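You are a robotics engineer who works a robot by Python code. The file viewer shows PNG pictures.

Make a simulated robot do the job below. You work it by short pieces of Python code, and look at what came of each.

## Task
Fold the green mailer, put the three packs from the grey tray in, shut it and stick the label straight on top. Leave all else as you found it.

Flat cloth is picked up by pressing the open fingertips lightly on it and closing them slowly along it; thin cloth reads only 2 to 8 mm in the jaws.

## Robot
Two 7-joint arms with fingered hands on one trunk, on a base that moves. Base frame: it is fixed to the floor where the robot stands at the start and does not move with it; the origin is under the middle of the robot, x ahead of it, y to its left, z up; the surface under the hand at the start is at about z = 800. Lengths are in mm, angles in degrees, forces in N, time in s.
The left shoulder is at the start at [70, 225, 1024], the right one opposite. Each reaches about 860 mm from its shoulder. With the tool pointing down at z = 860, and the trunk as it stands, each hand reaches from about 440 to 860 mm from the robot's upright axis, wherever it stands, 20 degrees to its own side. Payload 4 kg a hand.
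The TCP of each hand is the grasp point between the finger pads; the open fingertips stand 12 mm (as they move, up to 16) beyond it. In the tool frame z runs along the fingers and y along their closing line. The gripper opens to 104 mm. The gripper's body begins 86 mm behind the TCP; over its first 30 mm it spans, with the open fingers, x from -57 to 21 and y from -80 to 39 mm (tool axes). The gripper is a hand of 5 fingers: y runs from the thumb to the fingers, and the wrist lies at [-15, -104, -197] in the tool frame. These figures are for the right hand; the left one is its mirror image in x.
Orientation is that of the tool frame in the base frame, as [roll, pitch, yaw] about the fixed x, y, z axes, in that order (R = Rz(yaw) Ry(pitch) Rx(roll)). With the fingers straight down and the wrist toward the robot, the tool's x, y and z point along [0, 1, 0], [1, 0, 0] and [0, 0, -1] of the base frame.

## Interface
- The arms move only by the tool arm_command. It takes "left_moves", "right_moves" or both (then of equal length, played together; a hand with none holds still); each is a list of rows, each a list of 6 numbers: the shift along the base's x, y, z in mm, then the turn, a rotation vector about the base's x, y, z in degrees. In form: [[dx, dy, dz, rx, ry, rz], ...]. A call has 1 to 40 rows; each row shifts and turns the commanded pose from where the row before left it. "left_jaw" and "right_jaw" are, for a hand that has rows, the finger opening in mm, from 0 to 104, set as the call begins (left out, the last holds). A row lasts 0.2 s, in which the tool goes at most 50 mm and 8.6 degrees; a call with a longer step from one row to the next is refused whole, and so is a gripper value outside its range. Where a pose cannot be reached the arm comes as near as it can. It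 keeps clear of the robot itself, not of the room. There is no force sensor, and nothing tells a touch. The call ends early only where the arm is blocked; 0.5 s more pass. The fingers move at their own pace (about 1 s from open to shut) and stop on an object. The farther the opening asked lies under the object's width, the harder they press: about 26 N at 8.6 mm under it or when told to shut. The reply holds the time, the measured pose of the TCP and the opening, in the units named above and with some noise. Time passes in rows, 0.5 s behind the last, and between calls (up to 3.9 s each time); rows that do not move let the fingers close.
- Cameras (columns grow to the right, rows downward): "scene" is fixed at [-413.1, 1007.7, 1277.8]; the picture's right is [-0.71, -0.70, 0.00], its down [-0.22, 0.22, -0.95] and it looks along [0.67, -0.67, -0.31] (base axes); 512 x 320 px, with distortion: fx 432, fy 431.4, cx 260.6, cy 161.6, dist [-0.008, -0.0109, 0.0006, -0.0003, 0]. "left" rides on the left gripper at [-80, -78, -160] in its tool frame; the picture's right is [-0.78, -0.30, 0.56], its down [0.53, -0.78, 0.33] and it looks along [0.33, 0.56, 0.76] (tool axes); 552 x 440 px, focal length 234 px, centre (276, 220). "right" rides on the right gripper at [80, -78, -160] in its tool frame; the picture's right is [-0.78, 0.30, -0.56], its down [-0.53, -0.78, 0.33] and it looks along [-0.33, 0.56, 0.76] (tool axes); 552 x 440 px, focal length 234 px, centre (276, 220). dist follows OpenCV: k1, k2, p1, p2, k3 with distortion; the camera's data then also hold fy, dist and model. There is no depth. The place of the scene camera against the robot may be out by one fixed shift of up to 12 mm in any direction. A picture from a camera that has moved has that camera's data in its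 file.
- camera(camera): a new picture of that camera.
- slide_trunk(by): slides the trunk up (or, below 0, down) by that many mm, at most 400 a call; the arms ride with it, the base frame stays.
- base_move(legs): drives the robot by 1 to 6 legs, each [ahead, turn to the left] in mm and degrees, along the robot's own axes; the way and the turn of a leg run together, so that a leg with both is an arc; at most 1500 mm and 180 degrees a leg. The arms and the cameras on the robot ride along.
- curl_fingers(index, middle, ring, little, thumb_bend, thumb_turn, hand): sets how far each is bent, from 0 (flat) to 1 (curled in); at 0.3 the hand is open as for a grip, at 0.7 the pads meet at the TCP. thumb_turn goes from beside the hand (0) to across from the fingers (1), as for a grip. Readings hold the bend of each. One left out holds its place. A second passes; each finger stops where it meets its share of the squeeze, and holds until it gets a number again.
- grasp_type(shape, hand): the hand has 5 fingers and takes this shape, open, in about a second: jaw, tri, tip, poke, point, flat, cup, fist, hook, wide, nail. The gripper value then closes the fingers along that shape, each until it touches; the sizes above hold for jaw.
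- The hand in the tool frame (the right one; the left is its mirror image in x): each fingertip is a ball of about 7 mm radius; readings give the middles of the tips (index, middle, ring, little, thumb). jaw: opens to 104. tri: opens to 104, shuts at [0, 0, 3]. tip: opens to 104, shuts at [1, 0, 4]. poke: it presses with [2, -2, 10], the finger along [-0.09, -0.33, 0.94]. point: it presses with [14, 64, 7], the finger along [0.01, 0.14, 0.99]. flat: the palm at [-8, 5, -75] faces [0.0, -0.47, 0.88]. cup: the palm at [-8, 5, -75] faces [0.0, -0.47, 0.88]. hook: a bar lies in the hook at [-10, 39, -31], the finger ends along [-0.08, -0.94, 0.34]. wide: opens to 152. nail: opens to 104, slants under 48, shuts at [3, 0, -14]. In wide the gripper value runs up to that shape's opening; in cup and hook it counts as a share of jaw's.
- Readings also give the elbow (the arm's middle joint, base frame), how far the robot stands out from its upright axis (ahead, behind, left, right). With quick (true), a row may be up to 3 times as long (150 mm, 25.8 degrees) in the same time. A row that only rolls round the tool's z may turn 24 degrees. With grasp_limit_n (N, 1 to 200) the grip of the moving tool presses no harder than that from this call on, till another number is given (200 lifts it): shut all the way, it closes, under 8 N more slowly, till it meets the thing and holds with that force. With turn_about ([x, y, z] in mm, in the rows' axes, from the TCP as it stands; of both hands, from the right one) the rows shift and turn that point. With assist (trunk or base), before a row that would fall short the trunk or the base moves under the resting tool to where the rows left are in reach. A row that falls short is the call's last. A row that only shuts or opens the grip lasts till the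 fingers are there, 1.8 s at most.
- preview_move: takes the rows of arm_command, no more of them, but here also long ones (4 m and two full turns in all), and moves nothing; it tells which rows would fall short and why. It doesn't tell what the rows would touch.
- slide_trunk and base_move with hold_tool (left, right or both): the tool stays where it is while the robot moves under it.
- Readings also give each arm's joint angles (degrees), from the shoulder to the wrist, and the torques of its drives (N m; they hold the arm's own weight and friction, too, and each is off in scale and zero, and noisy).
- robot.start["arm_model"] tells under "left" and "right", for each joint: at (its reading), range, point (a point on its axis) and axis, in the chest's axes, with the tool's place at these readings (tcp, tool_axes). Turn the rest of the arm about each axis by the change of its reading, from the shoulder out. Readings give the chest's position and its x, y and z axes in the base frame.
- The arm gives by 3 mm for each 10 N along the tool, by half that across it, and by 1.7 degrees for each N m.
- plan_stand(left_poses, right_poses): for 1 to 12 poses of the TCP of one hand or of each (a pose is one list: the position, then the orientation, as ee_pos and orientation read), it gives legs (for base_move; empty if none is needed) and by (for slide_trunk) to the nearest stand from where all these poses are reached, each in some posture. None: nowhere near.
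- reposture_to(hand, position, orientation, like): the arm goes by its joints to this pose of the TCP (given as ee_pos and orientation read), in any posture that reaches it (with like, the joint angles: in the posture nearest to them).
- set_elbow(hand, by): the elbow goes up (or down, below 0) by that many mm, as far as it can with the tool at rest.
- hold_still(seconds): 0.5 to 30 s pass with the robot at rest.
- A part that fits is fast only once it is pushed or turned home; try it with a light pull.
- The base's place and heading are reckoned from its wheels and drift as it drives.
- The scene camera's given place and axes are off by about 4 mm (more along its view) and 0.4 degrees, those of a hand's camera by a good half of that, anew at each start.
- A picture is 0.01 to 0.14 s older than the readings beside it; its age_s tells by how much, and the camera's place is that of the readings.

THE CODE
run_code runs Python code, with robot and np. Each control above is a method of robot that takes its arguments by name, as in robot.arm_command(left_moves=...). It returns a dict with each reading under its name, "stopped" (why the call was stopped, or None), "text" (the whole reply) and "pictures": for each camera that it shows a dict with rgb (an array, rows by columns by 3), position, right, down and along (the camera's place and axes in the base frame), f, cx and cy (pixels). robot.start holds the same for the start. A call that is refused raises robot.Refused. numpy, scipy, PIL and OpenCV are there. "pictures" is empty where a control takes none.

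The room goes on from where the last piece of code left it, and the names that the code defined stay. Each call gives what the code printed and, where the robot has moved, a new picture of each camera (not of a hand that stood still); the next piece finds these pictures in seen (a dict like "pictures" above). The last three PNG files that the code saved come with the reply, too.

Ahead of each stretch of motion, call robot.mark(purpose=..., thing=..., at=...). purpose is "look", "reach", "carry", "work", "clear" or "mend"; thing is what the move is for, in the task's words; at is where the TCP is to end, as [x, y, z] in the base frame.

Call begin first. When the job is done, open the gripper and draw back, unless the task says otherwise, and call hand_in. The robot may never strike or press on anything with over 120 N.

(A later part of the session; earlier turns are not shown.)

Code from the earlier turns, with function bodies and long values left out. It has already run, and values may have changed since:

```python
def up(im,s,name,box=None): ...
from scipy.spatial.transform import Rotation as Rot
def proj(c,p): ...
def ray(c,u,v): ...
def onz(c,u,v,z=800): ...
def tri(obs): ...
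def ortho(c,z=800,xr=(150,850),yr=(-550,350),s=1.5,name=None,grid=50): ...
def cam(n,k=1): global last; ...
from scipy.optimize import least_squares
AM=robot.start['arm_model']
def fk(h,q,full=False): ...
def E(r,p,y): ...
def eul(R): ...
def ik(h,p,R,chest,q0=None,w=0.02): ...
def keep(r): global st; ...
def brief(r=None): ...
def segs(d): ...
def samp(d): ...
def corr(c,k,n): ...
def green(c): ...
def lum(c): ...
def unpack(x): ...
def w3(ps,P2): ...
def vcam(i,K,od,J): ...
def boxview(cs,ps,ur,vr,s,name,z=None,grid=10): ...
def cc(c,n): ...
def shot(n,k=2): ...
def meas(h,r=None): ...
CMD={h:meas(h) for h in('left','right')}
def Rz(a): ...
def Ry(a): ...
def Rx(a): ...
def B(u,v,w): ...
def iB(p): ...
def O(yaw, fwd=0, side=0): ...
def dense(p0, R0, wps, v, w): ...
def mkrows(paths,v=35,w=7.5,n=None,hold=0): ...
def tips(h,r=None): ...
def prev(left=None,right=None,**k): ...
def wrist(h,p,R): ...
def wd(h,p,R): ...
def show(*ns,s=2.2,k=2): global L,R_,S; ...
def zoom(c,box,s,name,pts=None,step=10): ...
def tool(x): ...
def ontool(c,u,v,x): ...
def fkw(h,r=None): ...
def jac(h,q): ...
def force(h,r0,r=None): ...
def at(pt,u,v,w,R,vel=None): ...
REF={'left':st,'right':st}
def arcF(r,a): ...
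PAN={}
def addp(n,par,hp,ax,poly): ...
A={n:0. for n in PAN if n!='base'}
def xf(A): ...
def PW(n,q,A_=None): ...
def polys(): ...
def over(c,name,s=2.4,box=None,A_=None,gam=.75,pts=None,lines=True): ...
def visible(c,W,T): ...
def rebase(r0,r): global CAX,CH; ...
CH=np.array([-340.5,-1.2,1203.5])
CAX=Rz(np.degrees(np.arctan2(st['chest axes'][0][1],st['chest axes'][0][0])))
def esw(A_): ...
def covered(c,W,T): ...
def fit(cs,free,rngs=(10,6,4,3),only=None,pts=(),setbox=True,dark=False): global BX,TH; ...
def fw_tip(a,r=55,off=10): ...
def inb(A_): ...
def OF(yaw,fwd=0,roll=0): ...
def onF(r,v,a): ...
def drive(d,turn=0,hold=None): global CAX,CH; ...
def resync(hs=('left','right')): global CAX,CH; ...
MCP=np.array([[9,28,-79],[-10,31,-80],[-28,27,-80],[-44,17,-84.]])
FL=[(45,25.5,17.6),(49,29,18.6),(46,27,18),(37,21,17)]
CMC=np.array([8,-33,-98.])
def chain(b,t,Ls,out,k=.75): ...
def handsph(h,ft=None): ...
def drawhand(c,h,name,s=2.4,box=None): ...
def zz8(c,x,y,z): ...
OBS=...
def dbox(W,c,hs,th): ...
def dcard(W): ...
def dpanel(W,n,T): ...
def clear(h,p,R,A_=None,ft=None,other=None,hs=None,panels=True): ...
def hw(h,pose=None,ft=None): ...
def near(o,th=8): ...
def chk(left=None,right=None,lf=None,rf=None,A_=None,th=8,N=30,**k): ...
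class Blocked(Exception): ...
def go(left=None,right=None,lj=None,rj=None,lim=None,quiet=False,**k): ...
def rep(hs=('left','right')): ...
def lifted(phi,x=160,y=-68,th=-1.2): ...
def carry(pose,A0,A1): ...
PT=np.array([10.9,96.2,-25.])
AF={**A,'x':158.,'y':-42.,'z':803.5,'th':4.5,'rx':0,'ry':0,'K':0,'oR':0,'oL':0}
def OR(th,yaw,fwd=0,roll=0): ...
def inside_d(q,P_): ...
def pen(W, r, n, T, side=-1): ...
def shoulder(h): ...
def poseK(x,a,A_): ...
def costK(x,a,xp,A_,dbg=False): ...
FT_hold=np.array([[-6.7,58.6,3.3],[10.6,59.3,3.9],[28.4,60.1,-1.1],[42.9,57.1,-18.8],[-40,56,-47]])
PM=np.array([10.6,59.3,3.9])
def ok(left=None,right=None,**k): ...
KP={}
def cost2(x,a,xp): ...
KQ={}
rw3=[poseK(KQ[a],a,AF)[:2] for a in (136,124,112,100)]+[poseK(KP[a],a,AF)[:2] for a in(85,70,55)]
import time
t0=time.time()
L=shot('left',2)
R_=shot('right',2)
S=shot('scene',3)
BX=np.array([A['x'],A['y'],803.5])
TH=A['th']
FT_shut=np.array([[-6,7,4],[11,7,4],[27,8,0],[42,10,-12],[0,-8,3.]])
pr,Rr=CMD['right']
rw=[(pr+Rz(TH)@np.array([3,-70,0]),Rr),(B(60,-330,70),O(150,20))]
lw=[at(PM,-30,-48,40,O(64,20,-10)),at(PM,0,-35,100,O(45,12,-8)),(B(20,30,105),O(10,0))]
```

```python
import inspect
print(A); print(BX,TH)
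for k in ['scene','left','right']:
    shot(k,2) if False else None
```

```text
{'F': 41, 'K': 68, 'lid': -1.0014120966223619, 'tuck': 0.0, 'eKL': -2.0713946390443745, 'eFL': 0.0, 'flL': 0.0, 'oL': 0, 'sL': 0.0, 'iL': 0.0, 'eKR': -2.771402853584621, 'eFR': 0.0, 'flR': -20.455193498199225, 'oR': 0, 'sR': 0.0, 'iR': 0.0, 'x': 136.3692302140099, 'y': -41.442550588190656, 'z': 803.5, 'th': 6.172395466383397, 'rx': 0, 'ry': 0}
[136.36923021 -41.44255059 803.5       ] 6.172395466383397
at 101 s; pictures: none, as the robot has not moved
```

```python
S=shot('scene',3);L=shot('left',2);R_=shot('right',2)
over(S,'s.png',s=4,box=(130,110,400,290));over(L,'l.png',s=2);over(R_,'r.png',s=2)
rep()
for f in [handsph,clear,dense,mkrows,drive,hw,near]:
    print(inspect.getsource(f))
print(FT_hold,FT_shut,OBS)
print({k:{kk:(np.round(vv,1).tolist() if not isinstance(vv,str) and vv is not None else vv) for kk,vv in p.items()} for k,p in PAN.items()})
```

```text
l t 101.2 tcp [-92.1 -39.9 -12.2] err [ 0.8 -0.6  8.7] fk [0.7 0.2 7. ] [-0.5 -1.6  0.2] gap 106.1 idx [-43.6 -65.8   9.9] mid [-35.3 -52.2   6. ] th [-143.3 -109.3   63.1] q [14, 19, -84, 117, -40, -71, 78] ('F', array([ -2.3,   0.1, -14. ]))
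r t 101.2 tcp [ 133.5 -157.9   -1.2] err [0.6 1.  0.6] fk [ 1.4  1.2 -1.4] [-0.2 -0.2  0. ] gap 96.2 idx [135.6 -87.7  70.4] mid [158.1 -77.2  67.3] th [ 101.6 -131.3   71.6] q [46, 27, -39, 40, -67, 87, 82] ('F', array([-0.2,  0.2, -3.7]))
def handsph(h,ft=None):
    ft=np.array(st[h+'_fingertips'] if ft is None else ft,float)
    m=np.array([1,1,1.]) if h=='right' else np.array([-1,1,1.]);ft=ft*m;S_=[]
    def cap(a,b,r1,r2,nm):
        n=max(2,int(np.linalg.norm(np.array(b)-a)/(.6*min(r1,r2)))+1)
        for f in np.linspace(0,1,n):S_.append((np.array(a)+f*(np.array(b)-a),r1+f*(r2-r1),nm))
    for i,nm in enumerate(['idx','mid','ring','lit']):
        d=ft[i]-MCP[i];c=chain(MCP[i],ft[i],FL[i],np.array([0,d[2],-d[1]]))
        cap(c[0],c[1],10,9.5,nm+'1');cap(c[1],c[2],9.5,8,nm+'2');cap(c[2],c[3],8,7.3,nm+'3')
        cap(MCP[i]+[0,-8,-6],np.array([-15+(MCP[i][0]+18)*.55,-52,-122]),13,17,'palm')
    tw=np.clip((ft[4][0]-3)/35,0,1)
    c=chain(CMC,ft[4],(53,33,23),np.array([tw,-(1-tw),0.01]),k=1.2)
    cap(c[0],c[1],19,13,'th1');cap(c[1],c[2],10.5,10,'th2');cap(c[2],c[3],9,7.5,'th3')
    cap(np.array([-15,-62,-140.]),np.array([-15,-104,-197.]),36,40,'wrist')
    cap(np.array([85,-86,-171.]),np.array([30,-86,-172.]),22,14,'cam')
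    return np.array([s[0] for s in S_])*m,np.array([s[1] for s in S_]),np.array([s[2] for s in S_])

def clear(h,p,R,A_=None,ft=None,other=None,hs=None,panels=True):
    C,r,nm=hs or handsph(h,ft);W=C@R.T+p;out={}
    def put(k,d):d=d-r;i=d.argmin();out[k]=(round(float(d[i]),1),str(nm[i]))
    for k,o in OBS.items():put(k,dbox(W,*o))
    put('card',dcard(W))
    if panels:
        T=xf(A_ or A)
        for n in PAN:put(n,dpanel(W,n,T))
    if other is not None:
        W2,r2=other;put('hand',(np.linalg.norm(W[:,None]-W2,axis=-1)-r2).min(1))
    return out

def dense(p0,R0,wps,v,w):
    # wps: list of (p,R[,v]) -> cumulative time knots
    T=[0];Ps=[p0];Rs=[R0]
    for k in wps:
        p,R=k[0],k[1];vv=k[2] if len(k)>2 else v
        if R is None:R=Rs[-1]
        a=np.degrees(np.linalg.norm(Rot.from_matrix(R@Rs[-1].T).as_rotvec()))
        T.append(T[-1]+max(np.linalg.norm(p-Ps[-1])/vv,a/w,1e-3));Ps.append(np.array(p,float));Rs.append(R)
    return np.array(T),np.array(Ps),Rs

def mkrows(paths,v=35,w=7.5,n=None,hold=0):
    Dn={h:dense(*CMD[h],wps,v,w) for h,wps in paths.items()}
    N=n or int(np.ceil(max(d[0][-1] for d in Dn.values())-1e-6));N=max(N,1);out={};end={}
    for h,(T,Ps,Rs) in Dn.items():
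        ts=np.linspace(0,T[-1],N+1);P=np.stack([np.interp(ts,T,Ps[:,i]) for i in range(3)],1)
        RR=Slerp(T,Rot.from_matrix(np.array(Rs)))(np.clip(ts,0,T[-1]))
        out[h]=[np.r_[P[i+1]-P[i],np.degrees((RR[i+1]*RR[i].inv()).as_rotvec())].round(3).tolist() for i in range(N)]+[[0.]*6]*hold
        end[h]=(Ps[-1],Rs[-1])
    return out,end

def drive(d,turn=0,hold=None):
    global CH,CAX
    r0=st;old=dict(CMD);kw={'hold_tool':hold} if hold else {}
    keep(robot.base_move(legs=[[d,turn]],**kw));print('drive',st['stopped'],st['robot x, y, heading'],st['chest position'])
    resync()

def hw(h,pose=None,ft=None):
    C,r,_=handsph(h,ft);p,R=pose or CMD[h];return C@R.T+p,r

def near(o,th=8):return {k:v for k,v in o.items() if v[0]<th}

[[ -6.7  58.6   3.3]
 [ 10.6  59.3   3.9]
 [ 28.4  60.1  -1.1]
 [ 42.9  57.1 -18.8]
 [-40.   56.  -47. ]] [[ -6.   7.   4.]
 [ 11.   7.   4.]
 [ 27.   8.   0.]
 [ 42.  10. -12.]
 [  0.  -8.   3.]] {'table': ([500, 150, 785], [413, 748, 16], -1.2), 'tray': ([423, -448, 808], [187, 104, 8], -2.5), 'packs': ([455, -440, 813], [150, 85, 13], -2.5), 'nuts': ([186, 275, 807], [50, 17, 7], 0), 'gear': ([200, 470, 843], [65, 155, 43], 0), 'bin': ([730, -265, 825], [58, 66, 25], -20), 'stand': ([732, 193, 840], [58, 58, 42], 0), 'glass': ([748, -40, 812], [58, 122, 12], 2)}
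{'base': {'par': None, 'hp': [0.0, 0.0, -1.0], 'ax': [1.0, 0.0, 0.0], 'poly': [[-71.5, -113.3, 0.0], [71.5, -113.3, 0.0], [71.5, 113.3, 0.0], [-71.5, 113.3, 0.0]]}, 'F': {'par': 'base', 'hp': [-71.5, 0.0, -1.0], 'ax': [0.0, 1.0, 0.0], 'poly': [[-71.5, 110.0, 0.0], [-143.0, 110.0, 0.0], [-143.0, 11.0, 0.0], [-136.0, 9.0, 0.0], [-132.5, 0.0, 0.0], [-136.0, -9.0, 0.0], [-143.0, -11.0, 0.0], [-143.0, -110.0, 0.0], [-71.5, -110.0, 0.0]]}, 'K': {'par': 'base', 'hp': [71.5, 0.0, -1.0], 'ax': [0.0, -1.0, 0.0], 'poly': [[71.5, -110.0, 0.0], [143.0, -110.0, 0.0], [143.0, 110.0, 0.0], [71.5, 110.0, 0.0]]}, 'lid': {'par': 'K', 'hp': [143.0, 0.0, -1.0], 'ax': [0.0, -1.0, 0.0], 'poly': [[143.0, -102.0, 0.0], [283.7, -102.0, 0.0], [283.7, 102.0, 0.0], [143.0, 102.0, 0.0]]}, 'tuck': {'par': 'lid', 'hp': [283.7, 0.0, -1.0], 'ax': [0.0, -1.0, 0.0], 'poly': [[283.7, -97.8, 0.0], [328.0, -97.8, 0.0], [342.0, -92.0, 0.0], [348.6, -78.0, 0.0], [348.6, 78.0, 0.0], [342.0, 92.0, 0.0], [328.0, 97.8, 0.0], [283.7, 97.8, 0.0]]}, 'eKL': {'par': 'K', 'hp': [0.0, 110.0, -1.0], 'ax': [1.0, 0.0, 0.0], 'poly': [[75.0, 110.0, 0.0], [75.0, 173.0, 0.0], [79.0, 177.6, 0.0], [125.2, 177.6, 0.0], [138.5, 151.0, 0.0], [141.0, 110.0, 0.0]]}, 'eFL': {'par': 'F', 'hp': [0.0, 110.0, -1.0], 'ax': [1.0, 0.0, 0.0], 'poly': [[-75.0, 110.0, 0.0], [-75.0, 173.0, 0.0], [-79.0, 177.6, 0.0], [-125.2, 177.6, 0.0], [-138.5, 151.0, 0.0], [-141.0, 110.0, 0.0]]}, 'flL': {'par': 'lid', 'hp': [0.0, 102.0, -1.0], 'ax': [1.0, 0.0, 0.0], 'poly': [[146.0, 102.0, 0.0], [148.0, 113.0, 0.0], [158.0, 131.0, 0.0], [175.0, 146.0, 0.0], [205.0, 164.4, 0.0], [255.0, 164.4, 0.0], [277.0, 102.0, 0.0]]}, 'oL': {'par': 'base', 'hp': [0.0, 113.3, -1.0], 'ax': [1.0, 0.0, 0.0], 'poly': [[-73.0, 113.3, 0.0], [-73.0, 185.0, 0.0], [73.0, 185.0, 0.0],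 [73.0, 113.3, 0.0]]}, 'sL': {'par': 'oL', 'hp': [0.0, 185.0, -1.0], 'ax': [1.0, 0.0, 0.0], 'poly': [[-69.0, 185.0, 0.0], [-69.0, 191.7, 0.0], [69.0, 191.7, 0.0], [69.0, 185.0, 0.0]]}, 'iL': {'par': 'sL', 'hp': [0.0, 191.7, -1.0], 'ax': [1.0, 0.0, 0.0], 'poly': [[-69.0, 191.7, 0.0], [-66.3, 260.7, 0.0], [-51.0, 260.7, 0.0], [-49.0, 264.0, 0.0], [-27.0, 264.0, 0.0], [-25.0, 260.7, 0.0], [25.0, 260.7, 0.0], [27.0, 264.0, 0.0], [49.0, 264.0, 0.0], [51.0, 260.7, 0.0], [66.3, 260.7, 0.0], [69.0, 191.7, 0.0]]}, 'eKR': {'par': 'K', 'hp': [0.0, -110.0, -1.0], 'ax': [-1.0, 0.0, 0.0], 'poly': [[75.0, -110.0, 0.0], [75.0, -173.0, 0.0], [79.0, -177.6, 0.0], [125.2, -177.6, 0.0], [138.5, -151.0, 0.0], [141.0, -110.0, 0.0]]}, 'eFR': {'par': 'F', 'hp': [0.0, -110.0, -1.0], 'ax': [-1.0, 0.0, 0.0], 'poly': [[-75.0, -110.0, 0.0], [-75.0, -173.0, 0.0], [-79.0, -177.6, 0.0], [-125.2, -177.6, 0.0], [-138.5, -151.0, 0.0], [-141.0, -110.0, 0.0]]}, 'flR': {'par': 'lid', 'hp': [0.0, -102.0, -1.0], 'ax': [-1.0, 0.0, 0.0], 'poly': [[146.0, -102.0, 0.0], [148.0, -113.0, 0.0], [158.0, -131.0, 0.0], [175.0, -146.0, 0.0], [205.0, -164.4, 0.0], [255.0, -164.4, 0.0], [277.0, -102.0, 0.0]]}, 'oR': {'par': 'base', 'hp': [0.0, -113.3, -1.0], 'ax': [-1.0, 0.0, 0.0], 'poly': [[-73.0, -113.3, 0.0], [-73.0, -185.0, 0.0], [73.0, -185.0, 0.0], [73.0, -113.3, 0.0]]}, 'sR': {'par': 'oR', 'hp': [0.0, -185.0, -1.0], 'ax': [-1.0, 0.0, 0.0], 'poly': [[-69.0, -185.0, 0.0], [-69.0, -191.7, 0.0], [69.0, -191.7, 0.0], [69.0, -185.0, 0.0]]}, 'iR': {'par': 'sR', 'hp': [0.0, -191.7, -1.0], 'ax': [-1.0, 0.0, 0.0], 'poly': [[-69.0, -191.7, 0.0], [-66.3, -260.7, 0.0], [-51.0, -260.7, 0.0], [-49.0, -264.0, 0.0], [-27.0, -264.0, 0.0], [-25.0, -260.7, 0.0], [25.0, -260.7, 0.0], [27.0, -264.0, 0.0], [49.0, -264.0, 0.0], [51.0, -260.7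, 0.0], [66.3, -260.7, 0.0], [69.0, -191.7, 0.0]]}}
at 101 s; pictures: s.png, l.png, r.png
```

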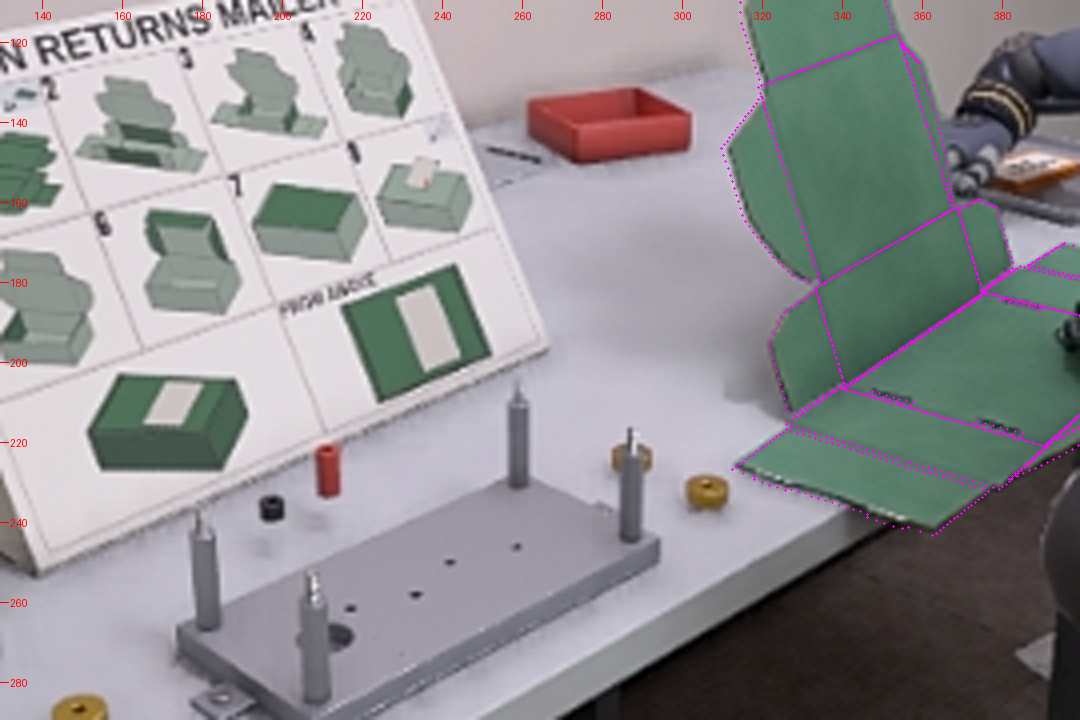

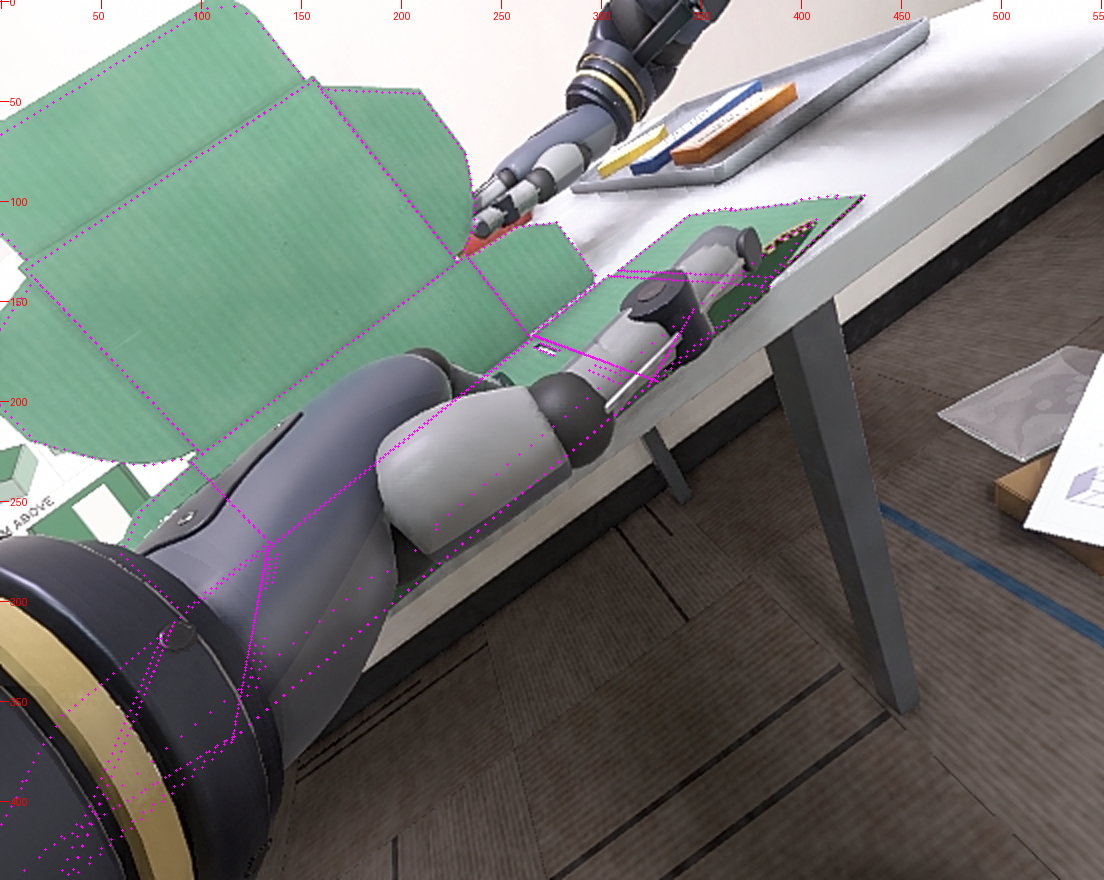

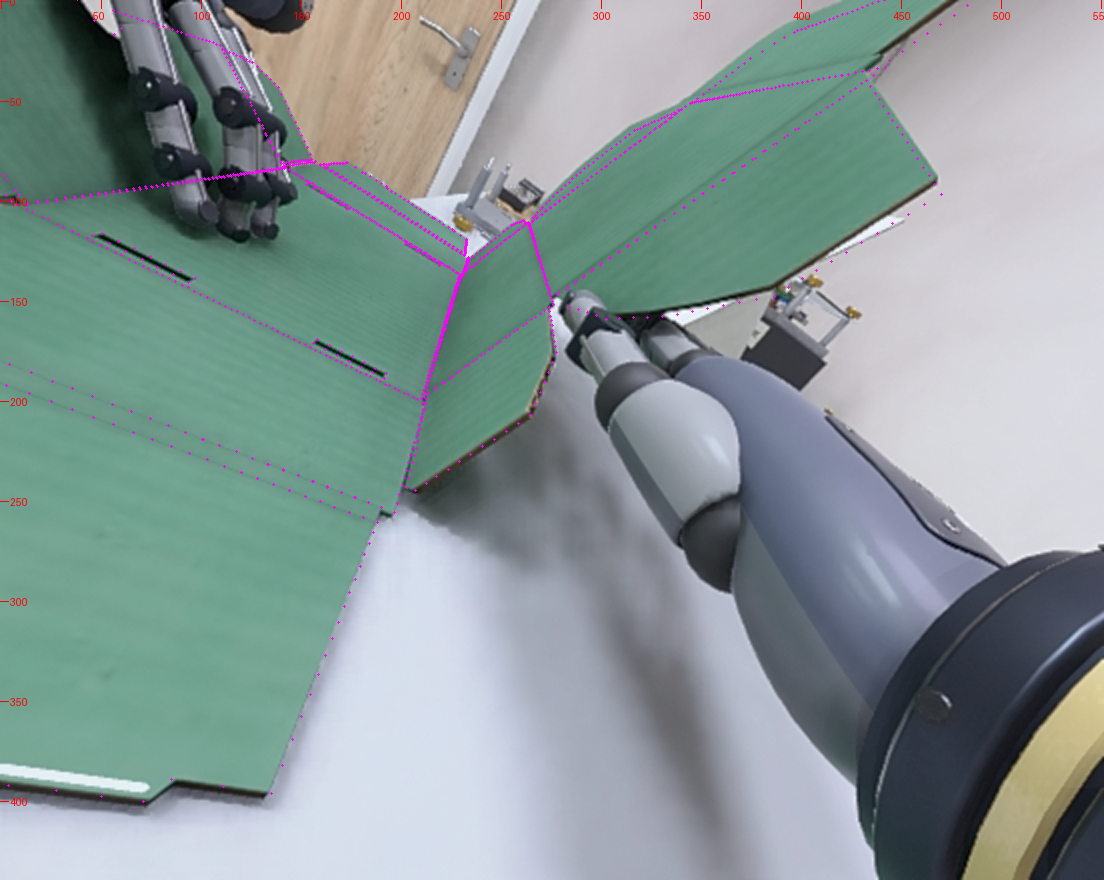

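```python
print(MCP,FL,CMC)
for k,v in st.items():
    if k not in('text','pictures'):print(k,v)
print([ (j['range']) for j in robot.start['arm_model']['right']['joints']] if 'joints' in robot.start['arm_model']['right'] else robot.start['arm_model']['right'])
import os;print(os.cpu_count())
```

```text
[[  9.  28. -79.]
 [-10.  31. -80.]
 [-28.  27. -80.]
 [-44.  17. -84.]] [(45, 25.5, 17.6), (49, 29, 18.6), (46, 27, 18), (37, 21, 17)] [  8. -33. -98.]
stopped None
time_s 101.2
left_ee_pos [49.1, -91.0, 791.3]
left_orientation [156.0, 9.2, 70.6]
left_finger_gap 106.1
left_shape fingers
left_bend [0.3, 0.3, 0.3, 0.3, 0.34, 0.1]
left_fingertips [[-5.9, 58.9, 2.8], [10.3, 59.8, 4.6], [27.2, 59.9, -0.2], [43.8, 55.4, -18.1], [-95.7, 9.9, -62.1]]
left_joint angles [13.7, 19.0, -84.3, 117.0, -39.8, -71.2, 78.5]
left_joint torques [2.07, 0.78, 0.19, 1.06, 1.67, -0.48, -0.06]
left_elbow [-124.5, 310.6, 894.1]
right_ee_pos [286.1, -184.1, 802.3]
right_orientation [149.5, -5.7, -178.7]
right_finger_gap 96.2
right_shape flat
right_bend [0.0, 0.0, 0.01, 0.0, 0.7, 0.0]
right_fingertips [[11.0, 96.4, -25.5], [-10.7, 106.6, -18.4], [-32.1, 97.1, -22.8], [-55.0, 74.6, -36.8], [41.1, 55.6, -47.4]]
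right_joint angles [45.8, 26.6, -39.0, 40.4, -66.8, 87.2, 82.4]
right_joint torques [16.57, 3.12, 3.68, 4.22, 1.15, 0.22, -0.04]
right_elbow [22.0, -362.8, 1003.4]
trunk travel left (down, up) [-698.0, 242.0]
robot x, y, heading [-274.3, -1.0, -0.6]
stands out [640.0, 270.0, 373.0, 438.0]
chest position [-274.3, -0.8, 1202.9]
chest axes [[1.0, -0.0069, 0.001], [0.0069, 1.0, -0.0003], [-0.001, 0.0003, 1.0]]
{'at': [11.33, 145.46, -18.0, 139.4, 98.21, -20.84, 48.07], 'range': [[-66.0, 170.0], [-23.0, 147.0], [-147.0, 147.0], [2.0, 144.0], [-164.0, 164.0], [-115.0, 115.0], [-172.0, 172.0]], 'point': [[69.9, -154.9, 0.1], [69.9, -224.9, 0.1], [53.8, -281.1, 80.1], [35.8, -417.1, 266.9], [123.0, -402.1, 217.8], [281.5, -346.3, 90.6], [314.6, -346.3, 46.7]], 'axis': [[0.0, -1.0, 0.0001], [-0.9805, 0.0, -0.1966], [-0.1619, -0.567, 0.8077], [0.197, 0.7834, 0.5894], [0.7522, 0.2648, -0.6034], [0.5942, -0.6684, 0.4474], [0.6016, 0.0002, -0.7988]], 'slides': [False, False, False, False, False, False, False], 'tcp': [385.9, -331.2, -106.7], 'tool_axes': [[0.0, 1.0, 0.0002], [1.0, 0.0, -0.0002], [-0.0002, 0.0002, -1.0]]}
2
at 101 s; pictures: none, as the robot has not moved
```

```python
import time
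def bfk(h,Q):
    m=AM[h];n=len(Q);R=np.tile(np.eye(3),(n,1,1));t=np.zeros((n,3));pts=[]
    for i in range(7):
        p=np.array(m['point'][i]);a=np.array(m['axis'][i]);a=a/np.linalg.norm(a);pts.append(R@p+t)
        K=np.array([[0,-a[2],a[1]],[a[2],0,-a[0]],[-a[1],a[0],0]]);an=np.radians(Q[:,i]-m['at'][i])[:,None,None]
        Ri=np.eye(3)+np.sin(an)*K+(1-np.cos(an))*(K@K)
        t=np.einsum('nij,nj->ni',R,p-Ri@p)+t;R=R@Ri
    w=lambda x:x@CAX.T+CH
    return w(R@np.array(m['tcp'])+t),CAX@R@np.array(m['tool_axes']).T,w(pts[3]),w(pts[5])
def dtorso(W):
    q=(W-CH)@CAX;q=np.abs(q-[-10,0,-250])-[60,90,330];return np.linalg.norm(np.maximum(q,0),axis=1)+np.minimum(q.max(1),0)-55
def plan(h,keys,ft,q0=None,other=None,mo=12,mp=6,ws=.25,wq=.08,iters=40,start=None,seeds=None,verbose=True,wr=0):
    # keys: dict(pt=tool point, p=world target, A=state, [free=(dir,lo,hi)...], [touch={panel:side}], [skip=[...]], [R=, wR=], [other=])
    C,r,nm=handsph(h,ft);lo,hi=np.array(AM[h]['range']).T;N=len(keys);Ts=[xf(k.get('A',A)) for k in keys];fa=np.linspace(.15,.85,5)
    rr=np.r_[r,[48]*5];nm2=np.r_[nm,['arm']*5];isarm=np.isin(nm2,['wrist','cam','arm','palm'])
    def ev(i,Q,rep_=False):
        k=keys[i];p,R,el,wr_=bfk(h,Q);n=len(Q)
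        W=np.concatenate([np.einsum('nij,mj->nmi',R,C)+p[:,None],el[:,None]+(wr_-el)[:,None]*fa[:,None]],1);Wf=W.reshape(-1,3);rf=np.tile(rr,n)
        e=p+R@np.array(k['pt'],float)-k['p']
        ex=[]
        for d,a,b in k.get('free',[]):
            s=e@d;e=e-np.clip(s,a,b)[:,None]*d;ex.append(.04*s)
        out=[(e*k.get('w',2)).T]+([np.array(ex)] if ex else []);info={}
        def add(name,d,mg,w=1):
            d=d.reshape(n,-1);v=np.maximum(0,mg-d);out.append(w*((v**4).sum(1)**.25)[None])
            if rep_:j=d[0].argmin();info[name]=(round(float(d[0,j]),1),str(nm2[j]))
        sk=k.get('skip',())
        for kk,o in OBS.items():
            if kk not in sk:add(kk,dbox(Wf,*o)-rf,(k.get('mt',6)+6*isarm) if kk=='table' else mo+6)
        add('card',dcard(Wf)-rf,mo+8);add('torso',dtorso(Wf)-rf+np.tile(np.where(nm2=='arm',25,0),n),8)
        for pn in PAN:
            if pn in sk:continue
            if pn in k.get('touch',{}):
                tipm=np.linalg.norm(C-np.array(k['pt']),axis=1);mg=np.r_[np.clip((tipm-14)*.12,0,mp)-1,[mp]*5]
                d=dpanel(Wf,pn,Ts[i])-rf;pe=pen(Wf,rf,pn,Ts[i],k['touch'][pn]);add(pn,np.where((pe>0)&np.tile(np.r_[tipm<70,[False]*5],n),-pe,d),mg)
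            else:add(pn,dpanel(Wf,pn,Ts[i])-rf,k.get('mp',mp)+3*isarm)
        ot=k.get('other',other)
        if ot is not None:add('hand',(np.linalg.norm(Wf[:,None]-ot[0][::2],axis=-1)-ot[1][::2]).min(1)-rf,mo+6*isarm)
        out.append((np.maximum(0,lo+10-Q)+np.maximum(0,Q-hi+10)+np.maximum(0,22-Q)*(np.arange(7)==3)).T)
        if 'R' in k:out.append(np.degrees(Rot.from_matrix(R@k['R'].T).as_rotvec()).T*k.get('wR',.1))
        if 'cost' in k:out.append(np.atleast_2d(k['cost'](p,R,el)))
        if rep_:return info,np.linalg.norm(e[0])
        return np.concatenate(out).T,np.c_[R.reshape(n,9)*40.5*ws,Q*wq]
    def allr(x,jac=False):
        X=x.reshape(N,7);rs=[];Js=[];Fs=[];dF=[]
        for i in range(N):
            Q=X[i]+np.r_[np.zeros((1,7)),np.eye(7)*.05] if jac else X[i:i+1]
            a,f=ev(i,Q);rs.append(a[0]);Fs.append(f[0])
            if jac:Js.append(((a[1:]-a[0])/.05).T);dF.append(((f[1:]-f[0])/.05).T)
        rs+=[Fs[i+1]-Fs[i] for i in range(N-1)]
        if start is not None:rs.append((Fs[0]-np.r_[bfk(h,start[None])[1].ravel()*40.5*ws,start*wq])*.4)
        if not jac:return np.concatenate(rs)
        J=np.zeros((sum(map(len,rs)),7*N));o=0
        for i in range(N):J[o:o+len(Js[i]),7*i:7*i+7]=Js[i];o+=len(Js[i])
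        for i in range(N-1):J[o:o+16,7*i:7*i+7]=-dF[i];J[o:o+16,7*i+7:7*i+14]=dF[i+1];o+=16
        if start is not None:J[o:o+16,:7]=dF[0]*.4
        return J
    q=np.array(st[h+'_joint angles'] if q0 is None else q0,float);X=[]
    for i,k in enumerate(keys):
        Rs=seeds[i] if isinstance(seeds,list) else seeds if seeds is not None else k.get('R',CMD[h][1])
        q=ik(h,CAX.T@(k['p']-Rs@np.array(k['pt'],float)-CH),CAX.T@Rs,np.zeros(3),q)[0];X.append(q)
    s=least_squares(allr,np.concatenate(X),jac=lambda x:allr(x,True),max_nfev=iters,x_scale=10.)
    X=s.x.reshape(N,7);p,R,el,_=bfk(h,X)
    if verbose:
        print('cost',round(s.cost,1))
        for i in range(N):
            info,e=ev(i,X[i:i+1],True);d=(R[i]@[0,.777,.629])@Rz(TH);pn=(R[i]@[0,-.629,.777])@Rz(TH)
            print(i,'pt',iB(p[i]+R[i]@np.array(keys[i]['pt'],float)).round(0),'e',round(e,1),'dir',d.round(2),'palm',pn.round(2),'q',X[i].round().astype(int).tolist(),{a:b for a,b in info.items() if b[0]<(4 if a in PAN else 9)})
    return [(p[i],R[i]) for i in range(N)],X,s.cost
def HD(d,n):
    # orientation from straight-finger direction d and palm normal n (box frame)
    d=np.array(d,float);d/=np.linalg.norm(d);n=np.array(n,float);n-=n@d*d;n/=np.linalg.norm(n)
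    return Rz(TH)@np.c_[d,n,np.cross(d,n)]@np.c_[[0,.777,.629],[0,-.629,.777],np.cross([0,.777,.629],[0,-.629,.777])].T/1.0
def orth(R):U,_,V=np.linalg.svd(R);return U@V
_HD=HD
def HD(d,n):return orth(_HD(d,n))
U_=lambda:Rz(TH)[:,0];V_=lambda:Rz(TH)[:,1]
print(bfk('right',np.array([st['right_joint angles']]))[0],CMD['right'][0],CAX,CH)
FT_pt=np.array([[10.9,96.2,-25],[-10,-12,-35],[-24,-12,-37],[-37,-10,-48],[15,-10,-25]])
# left beak holder
t=time.time()
kl=[dict(pt=[0,0,4],p=B(20,30,7.5),A={**A,'F':138},touch={'base':1},R=O(5,0,0),wR=.2,mt=2)]
PL,XL,_=plan('left',kl,FT_shut,mp=4);print(time.time()-t, eul(Rz(-TH)@PL[0][1]))
```

```text
[[ 286.94380762 -183.86161944  800.34281155]] [ 285.50593311 -185.06644114  801.71611453] [[ 0.99997619  0.00689984  0.0001    ]
 [-0.00689984  0.9999762  -0.00000034]
 [-0.0001     -0.00000034  1.        ]] [-273.18241684   -0.67447769 1202.03164098]
cost 0.0
0 pt [20. 30.  7.] e 0.0 dir [ 0.07 -0.77 -0.63] palm [-0.05  0.63 -0.78] q [41, 29, -64, 106, 59, -62, -16] {'table': (2.7, 'idx3'), 'base': (0.2, 'idx3')}
0.9883379936218262 [-179.99999997   -0.00000006    5.00000007]
at 101 s; pictures: none, as the robot has not moved
```

```python
LH=hw('left',PL[0],FT_shut)
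def kF(a,r=55,v=15,fr=(-25,15)):
    u,w=fw_tip(a,r,8.8);e=Rz(TH)@np.array([-np.cos(np.radians(a)),0,np.sin(np.radians(a))])
    return dict(pt=PT,p=B(u,v,w),A={**A,'F':a},touch={'F':-1},free=[(V_(),*fr),(e,-8,6)])
keys=[kF(a) for a in(41,60,80,100,120,138)]
res=[]
for d,n in[((.7,.7,-.1),(0,0,-1)),((.7,.7,-.1),(-.7,.7,0)),((.6,.8,-.2),(-.5,.3,-.8))]:
    t=time.time();res.append(plan('right',keys,FT_pt,other=LH,seeds=HD(d,n),q0=[20,30,-40,90,0,0,0]));print(time.time()-t)
```

```text
cost 25.5
0 pt [-119.   15.   28.] e 0.0 dir [ 0.7  0.7 -0.1] palm [-0.07 -0.07 -0.99] q [-31, 50, -35, 122, 8, 3, 7] {'F': (-0.1, 'idx3')}
1 pt [-107.   15.   42.] e 0.0 dir [ 0.7  0.7 -0.1] palm [-0.07 -0.07 -0.99] q [-29, 51, -35, 124, 9, 1, 8] {'F': (-0.2, 'idx3')}
2 pt [-90.  15.  51.] e 0.0 dir [ 0.7  0.7 -0.1] palm [-0.07 -0.07 -0.99] q [-26, 52, -36, 125, 11, -2, 9] {'F': (-0.4, 'idx3')}
3 pt [-71.  15.  51.] e 0.0 dir [ 0.71  0.7  -0.11] palm [-0.09 -0.06 -0.99] q [-21, 52, -38, 124, 13, -3, 11] {'F': (-0.6, 'idx3')}
4 pt [-56.  11.  44.] e 0.4 dir [ 0.72  0.67 -0.15] palm [-0.19 -0.01 -0.98] q [-18, 52, -39, 123, 17, -6, 14] {'F': (-0.3, 'idx3')}
5 pt [-44. -10.  38.] e 1.9 dir [ 0.73  0.63 -0.27] palm [-0.33 -0.02 -0.94] q [-17, 55, -37, 127, 21, -16, 19] {'base': (3.4, 'ring2'), 'F': (1.0, 'idx3')}
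11.598220109939575
cost 0.2
0 pt [-120.   15.   29.] e 0.0 dir [0.78 0.62 0.11] palm [-0.63  0.76  0.19] q [1, 49, -85, 103, 38, 50, 73] {'F': (-0.1, 'idx3')}
1 pt [-106.   15.   41.] e 0.0 dir [0.78 0.62 0.12] palm [-0.63  0.76  0.19] q [2, 50, -84, 105, 39, 48, 73] {'F': (-0.2, 'idx3')}
2 pt [-89.  15.  49.] e 0.0 dir [0.78 0.61 0.13] palm [-0.63  0.76  0.19] q [4, 50, -83, 107, 40, 46, 74] {'F': (-0.4, 'idx3')}
3 pt [-71.  15.  53.] e 0.0 dir [0.78 0.61 0.13] palm [-0.62  0.76  0.19] q [6, 49, -82, 106, 41, 45, 76] {'F': (-0.6, 'idx3')}
4 pt [-52.  15.  50.] e 0.0 dir [0.78 0.61 0.13] palm [-0.62  0.76  0.18] q [8, 48, -82, 105, 41, 44, 77] {'F': (-0.7, 'idx3')}
5 pt [-36.  15.  42.] e 0.0 dir [0.79 0.6  0.12] palm [-0.61  0.77  0.18] q [9, 47, -81, 103, 42, 44, 79] {'F': (-0.9, 'idx3')}
12.09983777999878
cost 2.3
0 pt [-119.   18.   28.] e 0.0 dir [ 0.6   0.78 -0.2 ] palm [-0.61  0.28 -0.74] q [1, 64, -70, 121, 29, 7, 37] {'F': (-0.6, 'idx2')}
1 pt [-106.   16.   41.] e 0.0 dir [ 0.6   0.78 -0.2 ] palm [-0.62  0.29 -0.73] q [4, 65, -71, 123, 30, 6, 39] {'F': (-0.2, 'idx3')}
2 pt [-89.  16.  48.] e 0.0 dir [ 0.6   0.77 -0.21] palm [-0.63  0.3  -0.72] q [9, 65, -73, 124, 31, 5, 42] {'F': (-0.4, 'idx3')}
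3 pt [-71.  14.  50.] e 0.0 dir [ 0.6   0.77 -0.22] palm [-0.65  0.31 -0.7 ] q [15, 65, -77, 123, 33, 4, 46] {'F': (-0.6, 'idx3')}
4 pt [-53.  10.  47.] e 0.0 dir [ 0.61  0.76 -0.25] palm [-0.67  0.32 -0.67] q [21, 65, -80, 122, 34, 2, 49] {'F': (-0.8, 'idx3')}
5 pt [-43. -10.  36.] e 0.1 dir [ 0.62  0.73 -0.29] palm [-0.7   0.34 -0.63] q [24, 66, -83, 121, 36, 3, 52] {'F': (-0.8, 'idx3')}
5.518982887268066
at 101 s; pictures: none, as the robot has not moved
```

```python
pr,Rr=CMD['right']
Rw=HD((.7,.7,0),(-.68,.7,.1))
rw=[(pr+Rz(TH)@[3,-70,0],Rr),(B(60,-330,70),O(150,20))]
lw=[at(PM,-30,-48,40,O(64,20,-10)),at(PM,0,-35,100,O(45,12,-8)),(B(20,30,105),O(10,0))]
chk(left=lw,right=rw,v=30);ok(left=lw,right=rw,v=30)
robot.mark(purpose='clear',thing='green mailer',at=rw[-1][0].round().tolist())
REF.clear()
go(left=lw,right=rw,v=30)
```

```text
chk left {'table': (-9.2, 'mid3', 0.0), 'base': (-7.8, 'idx3', 0.0), 'F': (0.1, 'palm', 0.0)}
 chk right {'eKR': (-0.0, 'th2', 0.0), 'flR': (-0.9, 'idx1', 0.0)}
10 rows: ['every row is in reach']
l t 104.4 tcp [ 18.8  29.2 106. ] err [-1.1 -0.9  1. ] fk [-0.6 -0.3 -2. ] [0.2 0.2 0.1] gap 106.1 idx [ 23.3 -29.8 103. ] mid [ 39.4 -26.8 102. ] th [-73.5   2.4 168.2] q [62, 34, -76, 115, 65, -61, 4] 
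r t 104.4 tcp [  58.2 -329.6   73.7] err [-1.8  0.2  3.7] fk [-1.8  2.  -1. ] [ 0.   0.1 -0.3] gap 96.2 idx [  90.1 -253.4  130.7] mid [ 114.9 -254.   127.4] th [  41.5 -278.9  136.9] q [21, 62, -24, 81, -60, 66, 101]
at 104 s; pictures: scene, right, left
```

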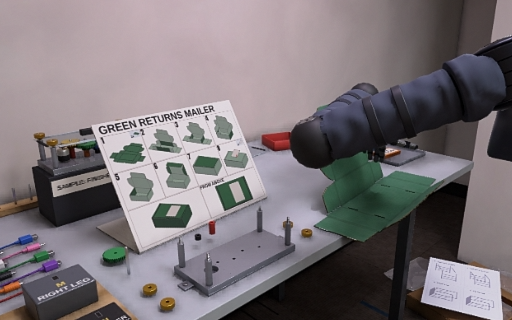

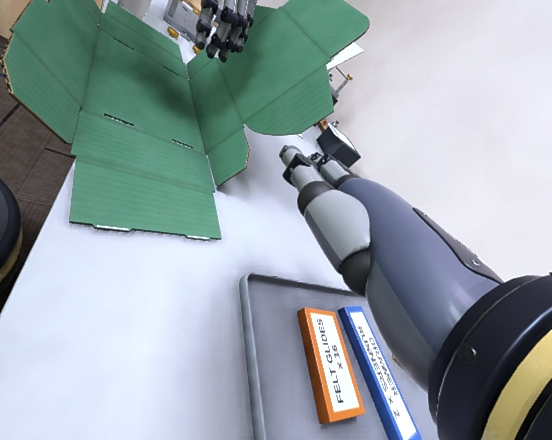

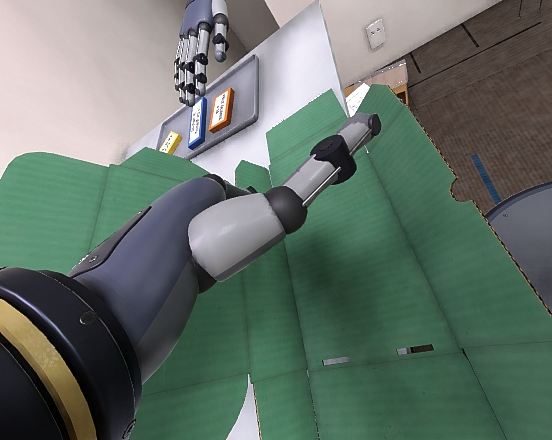

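```python
robot.mark(purpose='reach',thing='front wall of the green mailer',at=res[1][0][0][0].round().tolist())
keep(robot.grasp_type(shape='point',hand='right'));print(st['right_bend'],st['right_fingertips'])
keep(robot.curl_fingers(index=0,hand='right'));print(st['right_bend'],st['right_fingertips'])
L=shot('left',2);R_=shot('right',2);S=shot('scene',2)
fit([L,R_],'x y th F K flR',dark=True)
over(L,'l.png',s=2);over(R_,'r.png',s=2)
```

```text
[0.26, 0.97, 0.96, 0.96, 0.95, 0.57] [[14.8, 66.9, -2.0], [-10.1, -7.8, -52.3], [-24.7, -10.9, -56.0], [-37.5, -9.8, -60.2], [17.9, 32.9, -26.7]]
[0.08, 1.0, 1.0, 0.99, 0.99, 0.87] [[10.9, 86.0, -13.0], [-10.5, -7.1, -57.2], [-25.2, -10.6, -61.6], [-36.5, -9.3, -65.6], [17.1, 30.7, -26.8]]
fit {'x': (136.0, 0.2), 'y': (-40.7, 0.1), 'th': (6.1, 0.0), 'F': (42.8, 0.3), 'K': (69.2, 0.1), 'flR': (-18.6, 0.4)} [176, 205] med 0.48
at 107 s; pictures: scene, right, l.png, r.png
```

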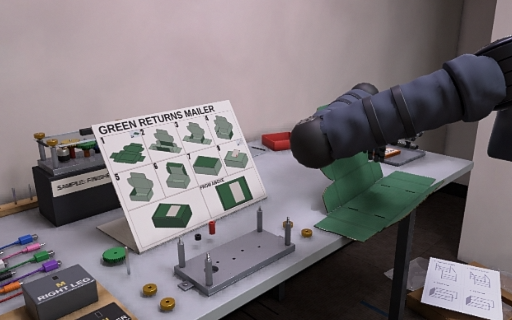

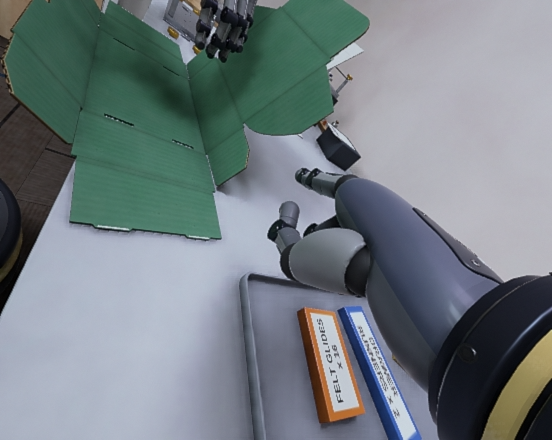

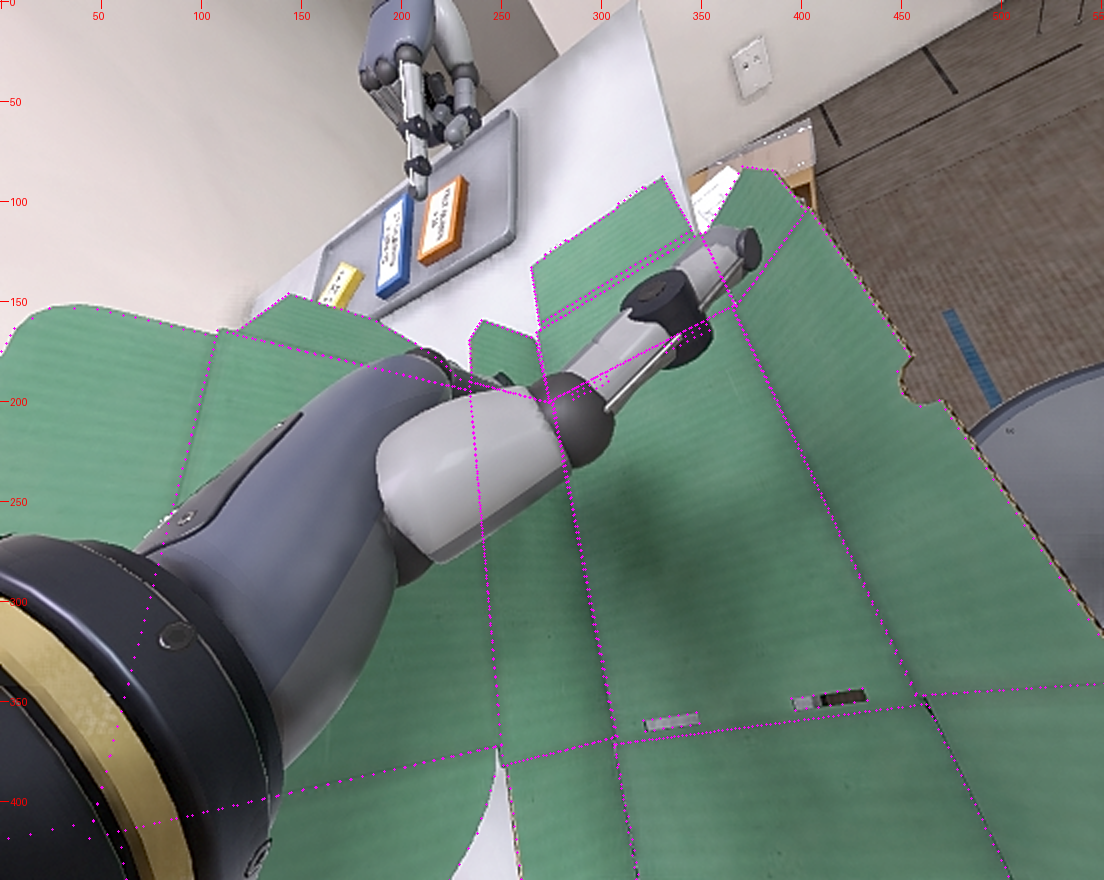

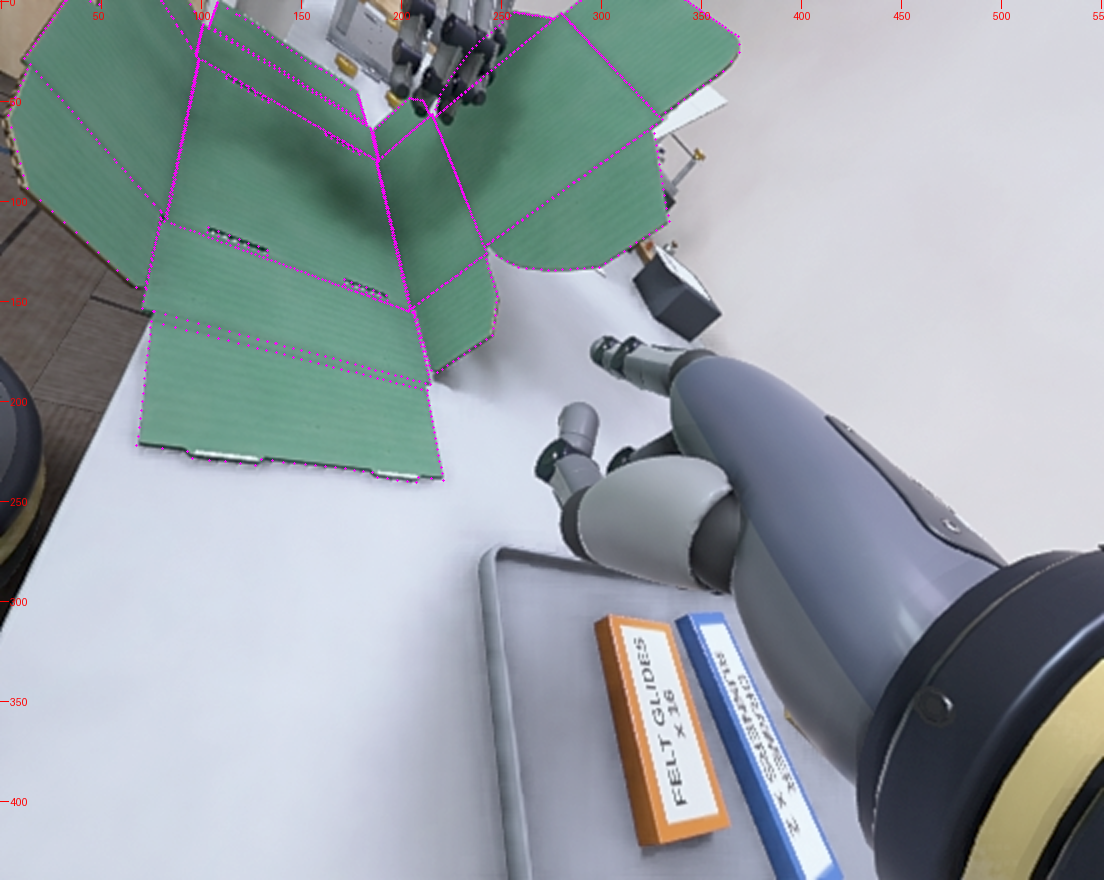

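```python
FT_pt=np.array([[10.9,96.2,-25],[-10.5,-7.1,-57.2],[-25.2,-10.6,-61.6],[-36.5,-9.3,-65.6],[17.1,30.7,-26.8]])
PLH=(B(20,25,11-4),O(5,0,0));LH=hw('left',(B(20,25,3.5),O(5,0,0)),FT_shut)
def kE(n,a,wall,r=35,e=50,fr=(-8,15),fe=(-8,10),A_=None,gap=0,pt=PT,**kw):
    A2={**(A_ or A),n:a,n[1]:wall};su=-1 if n[1]=='F' else 1;sv=-1 if n[2]=='R' else 1;R,t=xf(A2)[n]
    return dict(pt=pt,p=R@np.array([su*(71.5+r),sv*(110+e),-10.3-gap])+t,A=A2,touch={n:-1},free=[(R@[su,0,0],*fr),(R@[0,sv,0],*fe)],**kw)
def kP(u,v,w,A_=None,pt=PT,w_=.15,**kw):return dict(pt=pt,p=B(u,v,w),A=A_ or A,w=w_,**kw)
keys=[kP(-150,-30,25)]+[kF(a,v=15,fr=(-10,10)) for a in(43,60,80,100,120,138)]
PF,XF,_=plan('right',keys,FT_pt,other=LH,seeds=HD((.75,.65,0),(-.63,.7,-.2)),q0=[1,49,-85,103,38,50,73])
A1={**A,'F':72}
keys=[kP(-125,-150,45,A1)]+[kE('eFR',a,w,A_=A1) for a,w in((0,72),(30,85),(60,82),(90,72),(120,62),(150,58),(172,56))]
for d,n in[((.4,.4,-.8),(-.6,.7,0)),((.1,.7,-.7),(-1,0,0))]:
    t=time.time();PE,XE,_=plan('right',keys,FT_pt,other=LH,seeds=HD(d,n),q0=XF[-1]);print(time.time()-t)
```

```text
cost 0.5
0 pt [-150.  -30.   25.] e 0.5 dir [0.75 0.66 0.12] palm [-0.61  0.74 -0.29] q [-1, 57, -83, 103, 33, 50, 53] {}
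1 pt [-119.   10.   31.] e 0.0 dir [0.74 0.66 0.13] palm [-0.61  0.74 -0.29] q [1, 52, -81, 103, 35, 44, 52] {'F': (-0.1, 'idx3')}
2 pt [-106.   14.   41.] e 0.0 dir [0.74 0.66 0.13] palm [-0.61  0.74 -0.29] q [2, 52, -81, 105, 36, 42, 52] {'F': (-0.2, 'idx3')}
3 pt [-89.  15.  49.] e 0.0 dir [0.74 0.65 0.14] palm [-0.6   0.74 -0.29] q [4, 52, -80, 106, 37, 40, 53] {'F': (-0.4, 'idx3')}
4 pt [-71.  15.  53.] e 0.0 dir [0.75 0.65 0.14] palm [-0.6   0.75 -0.29] q [6, 51, -79, 106, 37, 38, 55] {'F': (-0.6, 'idx3')}
5 pt [-52.  15.  50.] e 0.0 dir [0.75 0.65 0.14] palm [-0.59  0.75 -0.29] q [8, 50, -79, 104, 38, 37, 56] {'F': (-0.7, 'idx3')}
6 pt [-36.  15.  42.] e 0.0 dir [0.76 0.64 0.13] palm [-0.59  0.75 -0.29] q [10, 48, -79, 102, 38, 37, 58] {'F': (-0.9, 'idx3')}
cost 106.8
0 pt [-111. -162.   25.] e 26.7 dir [ 0.42  0.41 -0.81] palm [-0.65  0.76  0.05] q [11, 96, -63, 140, 76, -18, 76] {}
1 pt [ -89. -169.   21.] e 0.3 dir [ 0.41  0.39 -0.82] palm [-0.66  0.75  0.03] q [13, 93, -60, 137, 80, -24, 73] {'eFR': (-0.5, 'idx2')}
2 pt [ -53. -165.   32.] e 0.0 dir [ 0.41  0.4  -0.82] palm [-0.66  0.75  0.03] q [17, 88, -56, 134, 84, -31, 74] {'eFR': (0.0, 'idx3')}
3 pt [ -36. -144.   38.] e 0.0 dir [ 0.41  0.41 -0.82] palm [-0.66  0.75  0.04] q [20, 82, -55, 134, 80, -37, 79] {'eFR': (0.0, 'idx3')}
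4 pt [ -29. -119.   41.] e 0.0 dir [ 0.41  0.41 -0.81] palm [-0.66  0.75  0.05] q [22, 77, -54, 135, 74, -41, 87] {'eFR': (0.0, 'idx3')}
5 pt [-34. -88.  49.] e 0.3 dir [ 0.41  0.43 -0.8 ] palm [-0.65  0.75  0.06] q [21, 73, -54, 139, 67, -43, 95] {'eFR': (-0.0, 'idx3')}
6 pt [-53. -63.  42.] e 0.3 dir [ 0.4   0.44 -0.8 ] palm [-0.66  0.75  0.08] q [18, 69, -56, 141, 59, -45, 102] {'eFR': (0.0, 'idx3')}
7 pt [-72. -52.  31.] e 0.5 dir [ 0.39  0.45 -0.8 ] palm [-0.66  0.74  0.09] q [13, 68, -54, 142, 54, -45, 102] {'eFR': (0.0, 'idx3')}
17.35359811782837
cost 18.3
0 pt [-125. -153.   49.] e 5.2 dir [ 0.09  0.73 -0.67] palm [-0.98 -0.07 -0.2 ] q [99, 87, -138, 118, -54, 55, 163] {}
1 pt [ -89. -170.   21.] e 0.9 dir [ 0.08  0.72 -0.69] palm [-0.99 -0.01 -0.13] q [95, 78, -138, 109, -46, 53, 161] {'eFR': (-4.5, 'idx3')}
2 pt [ -59. -157.   42.] e 0.0 dir [ 0.1   0.72 -0.68] palm [-0.99 -0.01 -0.16] q [98, 75, -137, 109, -43, 52, 162] {'eFR': (-0.0, 'idx3')}
3 pt [ -35. -145.   47.] e 0.0 dir [ 0.12  0.72 -0.68] palm [-0.98 -0.01 -0.18] q [99, 71, -137, 107, -41, 50, 162] {'eFR': (-0.0, 'idx3')}
4 pt [ -28. -119.   58.] e 0.0 dir [ 0.13  0.74 -0.66] palm [-0.98 -0.02 -0.21] q [100, 68, -138, 109, -39, 46, 162] {'eFR': (-0.0, 'idx3')}
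5 pt [-38. -88.  57.] e 0.0 dir [ 0.12  0.75 -0.65] palm [-0.97 -0.03 -0.22] q [99, 65, -139, 113, -38, 41, 162] {'eFR': (-0.0, 'idx3')}
6 pt [-58. -63.  49.] e 0.0 dir [ 0.09  0.77 -0.63] palm [-0.98 -0.05 -0.21] q [96, 63, -139, 115, -39, 37, 162] {'eFR': (0.0, 'idx3')}
7 pt [-85. -56.  50.] e 0.0 dir [ 0.08  0.79 -0.61] palm [-0.98 -0.05 -0.19] q [94, 66, -139, 119, -41, 37, 162] {'eFR': (0.0, 'idx3')}
17.611517429351807
at 107 s; pictures: none, as the robot has not moved
```

```python
Ra=PF[0][1]
rw=[at(PT,-60,-235,115,HD((.55,.8,-.2),(-.7,.4,-.5))),at(PT,-165,-140,65,HD((.7,.7,0),(-.62,.65,-.35))),PF[0]]
lw=[(B(20,28,95),O(8,0),1.4),(B(20,25,24),O(5,0),16)]
chk(left=lw,right=rw,lf=FT_shut,rf=FT_pt,v=30);ok(left=lw,right=rw,v=30)
go(left=lw,right=rw,lj=0,v=30,lim=200);print(st['left_fingertips'],st['right_fingertips'])
```

```text
chk left {}
 chk right {}
18 rows: ['every row is in reach']
l t 111.5 tcp [20.2 26.  24.6] err [0.1 1.  0.6] fk [0.5 2.  0.1] [0.1 0.1 0.1] gap 0.0 idx [14.2 22.2 20.3] mid [31.4 26.  21.1] th [20.8 27.9 23.5] q [56, 33, -80, 107, 65, -52, -8] 
r t 111.5 tcp [-239.3   -9.4  -14.8] err [-0.3  1.3  0.7] fk [-0.9  1.2 -0.3] [-0.   0.1  0.2] gap 50.2 idx [-150.5  -27.9   26.6] mid [-242.9  -67.8  -17.8] th [-214.4  -31.9   14. ] q [-29, 49, -45, 102, 1, 44, 79] 
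[[-6.3, 3.3, 4.3], [11.2, 1.0, 3.5], [27.2, 2.6, -0.8], [42.9, 40.9, -12.6], [0.8, -1.8, 1.1]] [[12.0, 95.7, -25.2], [-10.5, -7.1, -57.2], [-25.2, -10.6, -61.6], [-36.5, -9.3, -65.6], [17.1, 30.7, -26.8]]
at 111 s; pictures: scene, right, left
```

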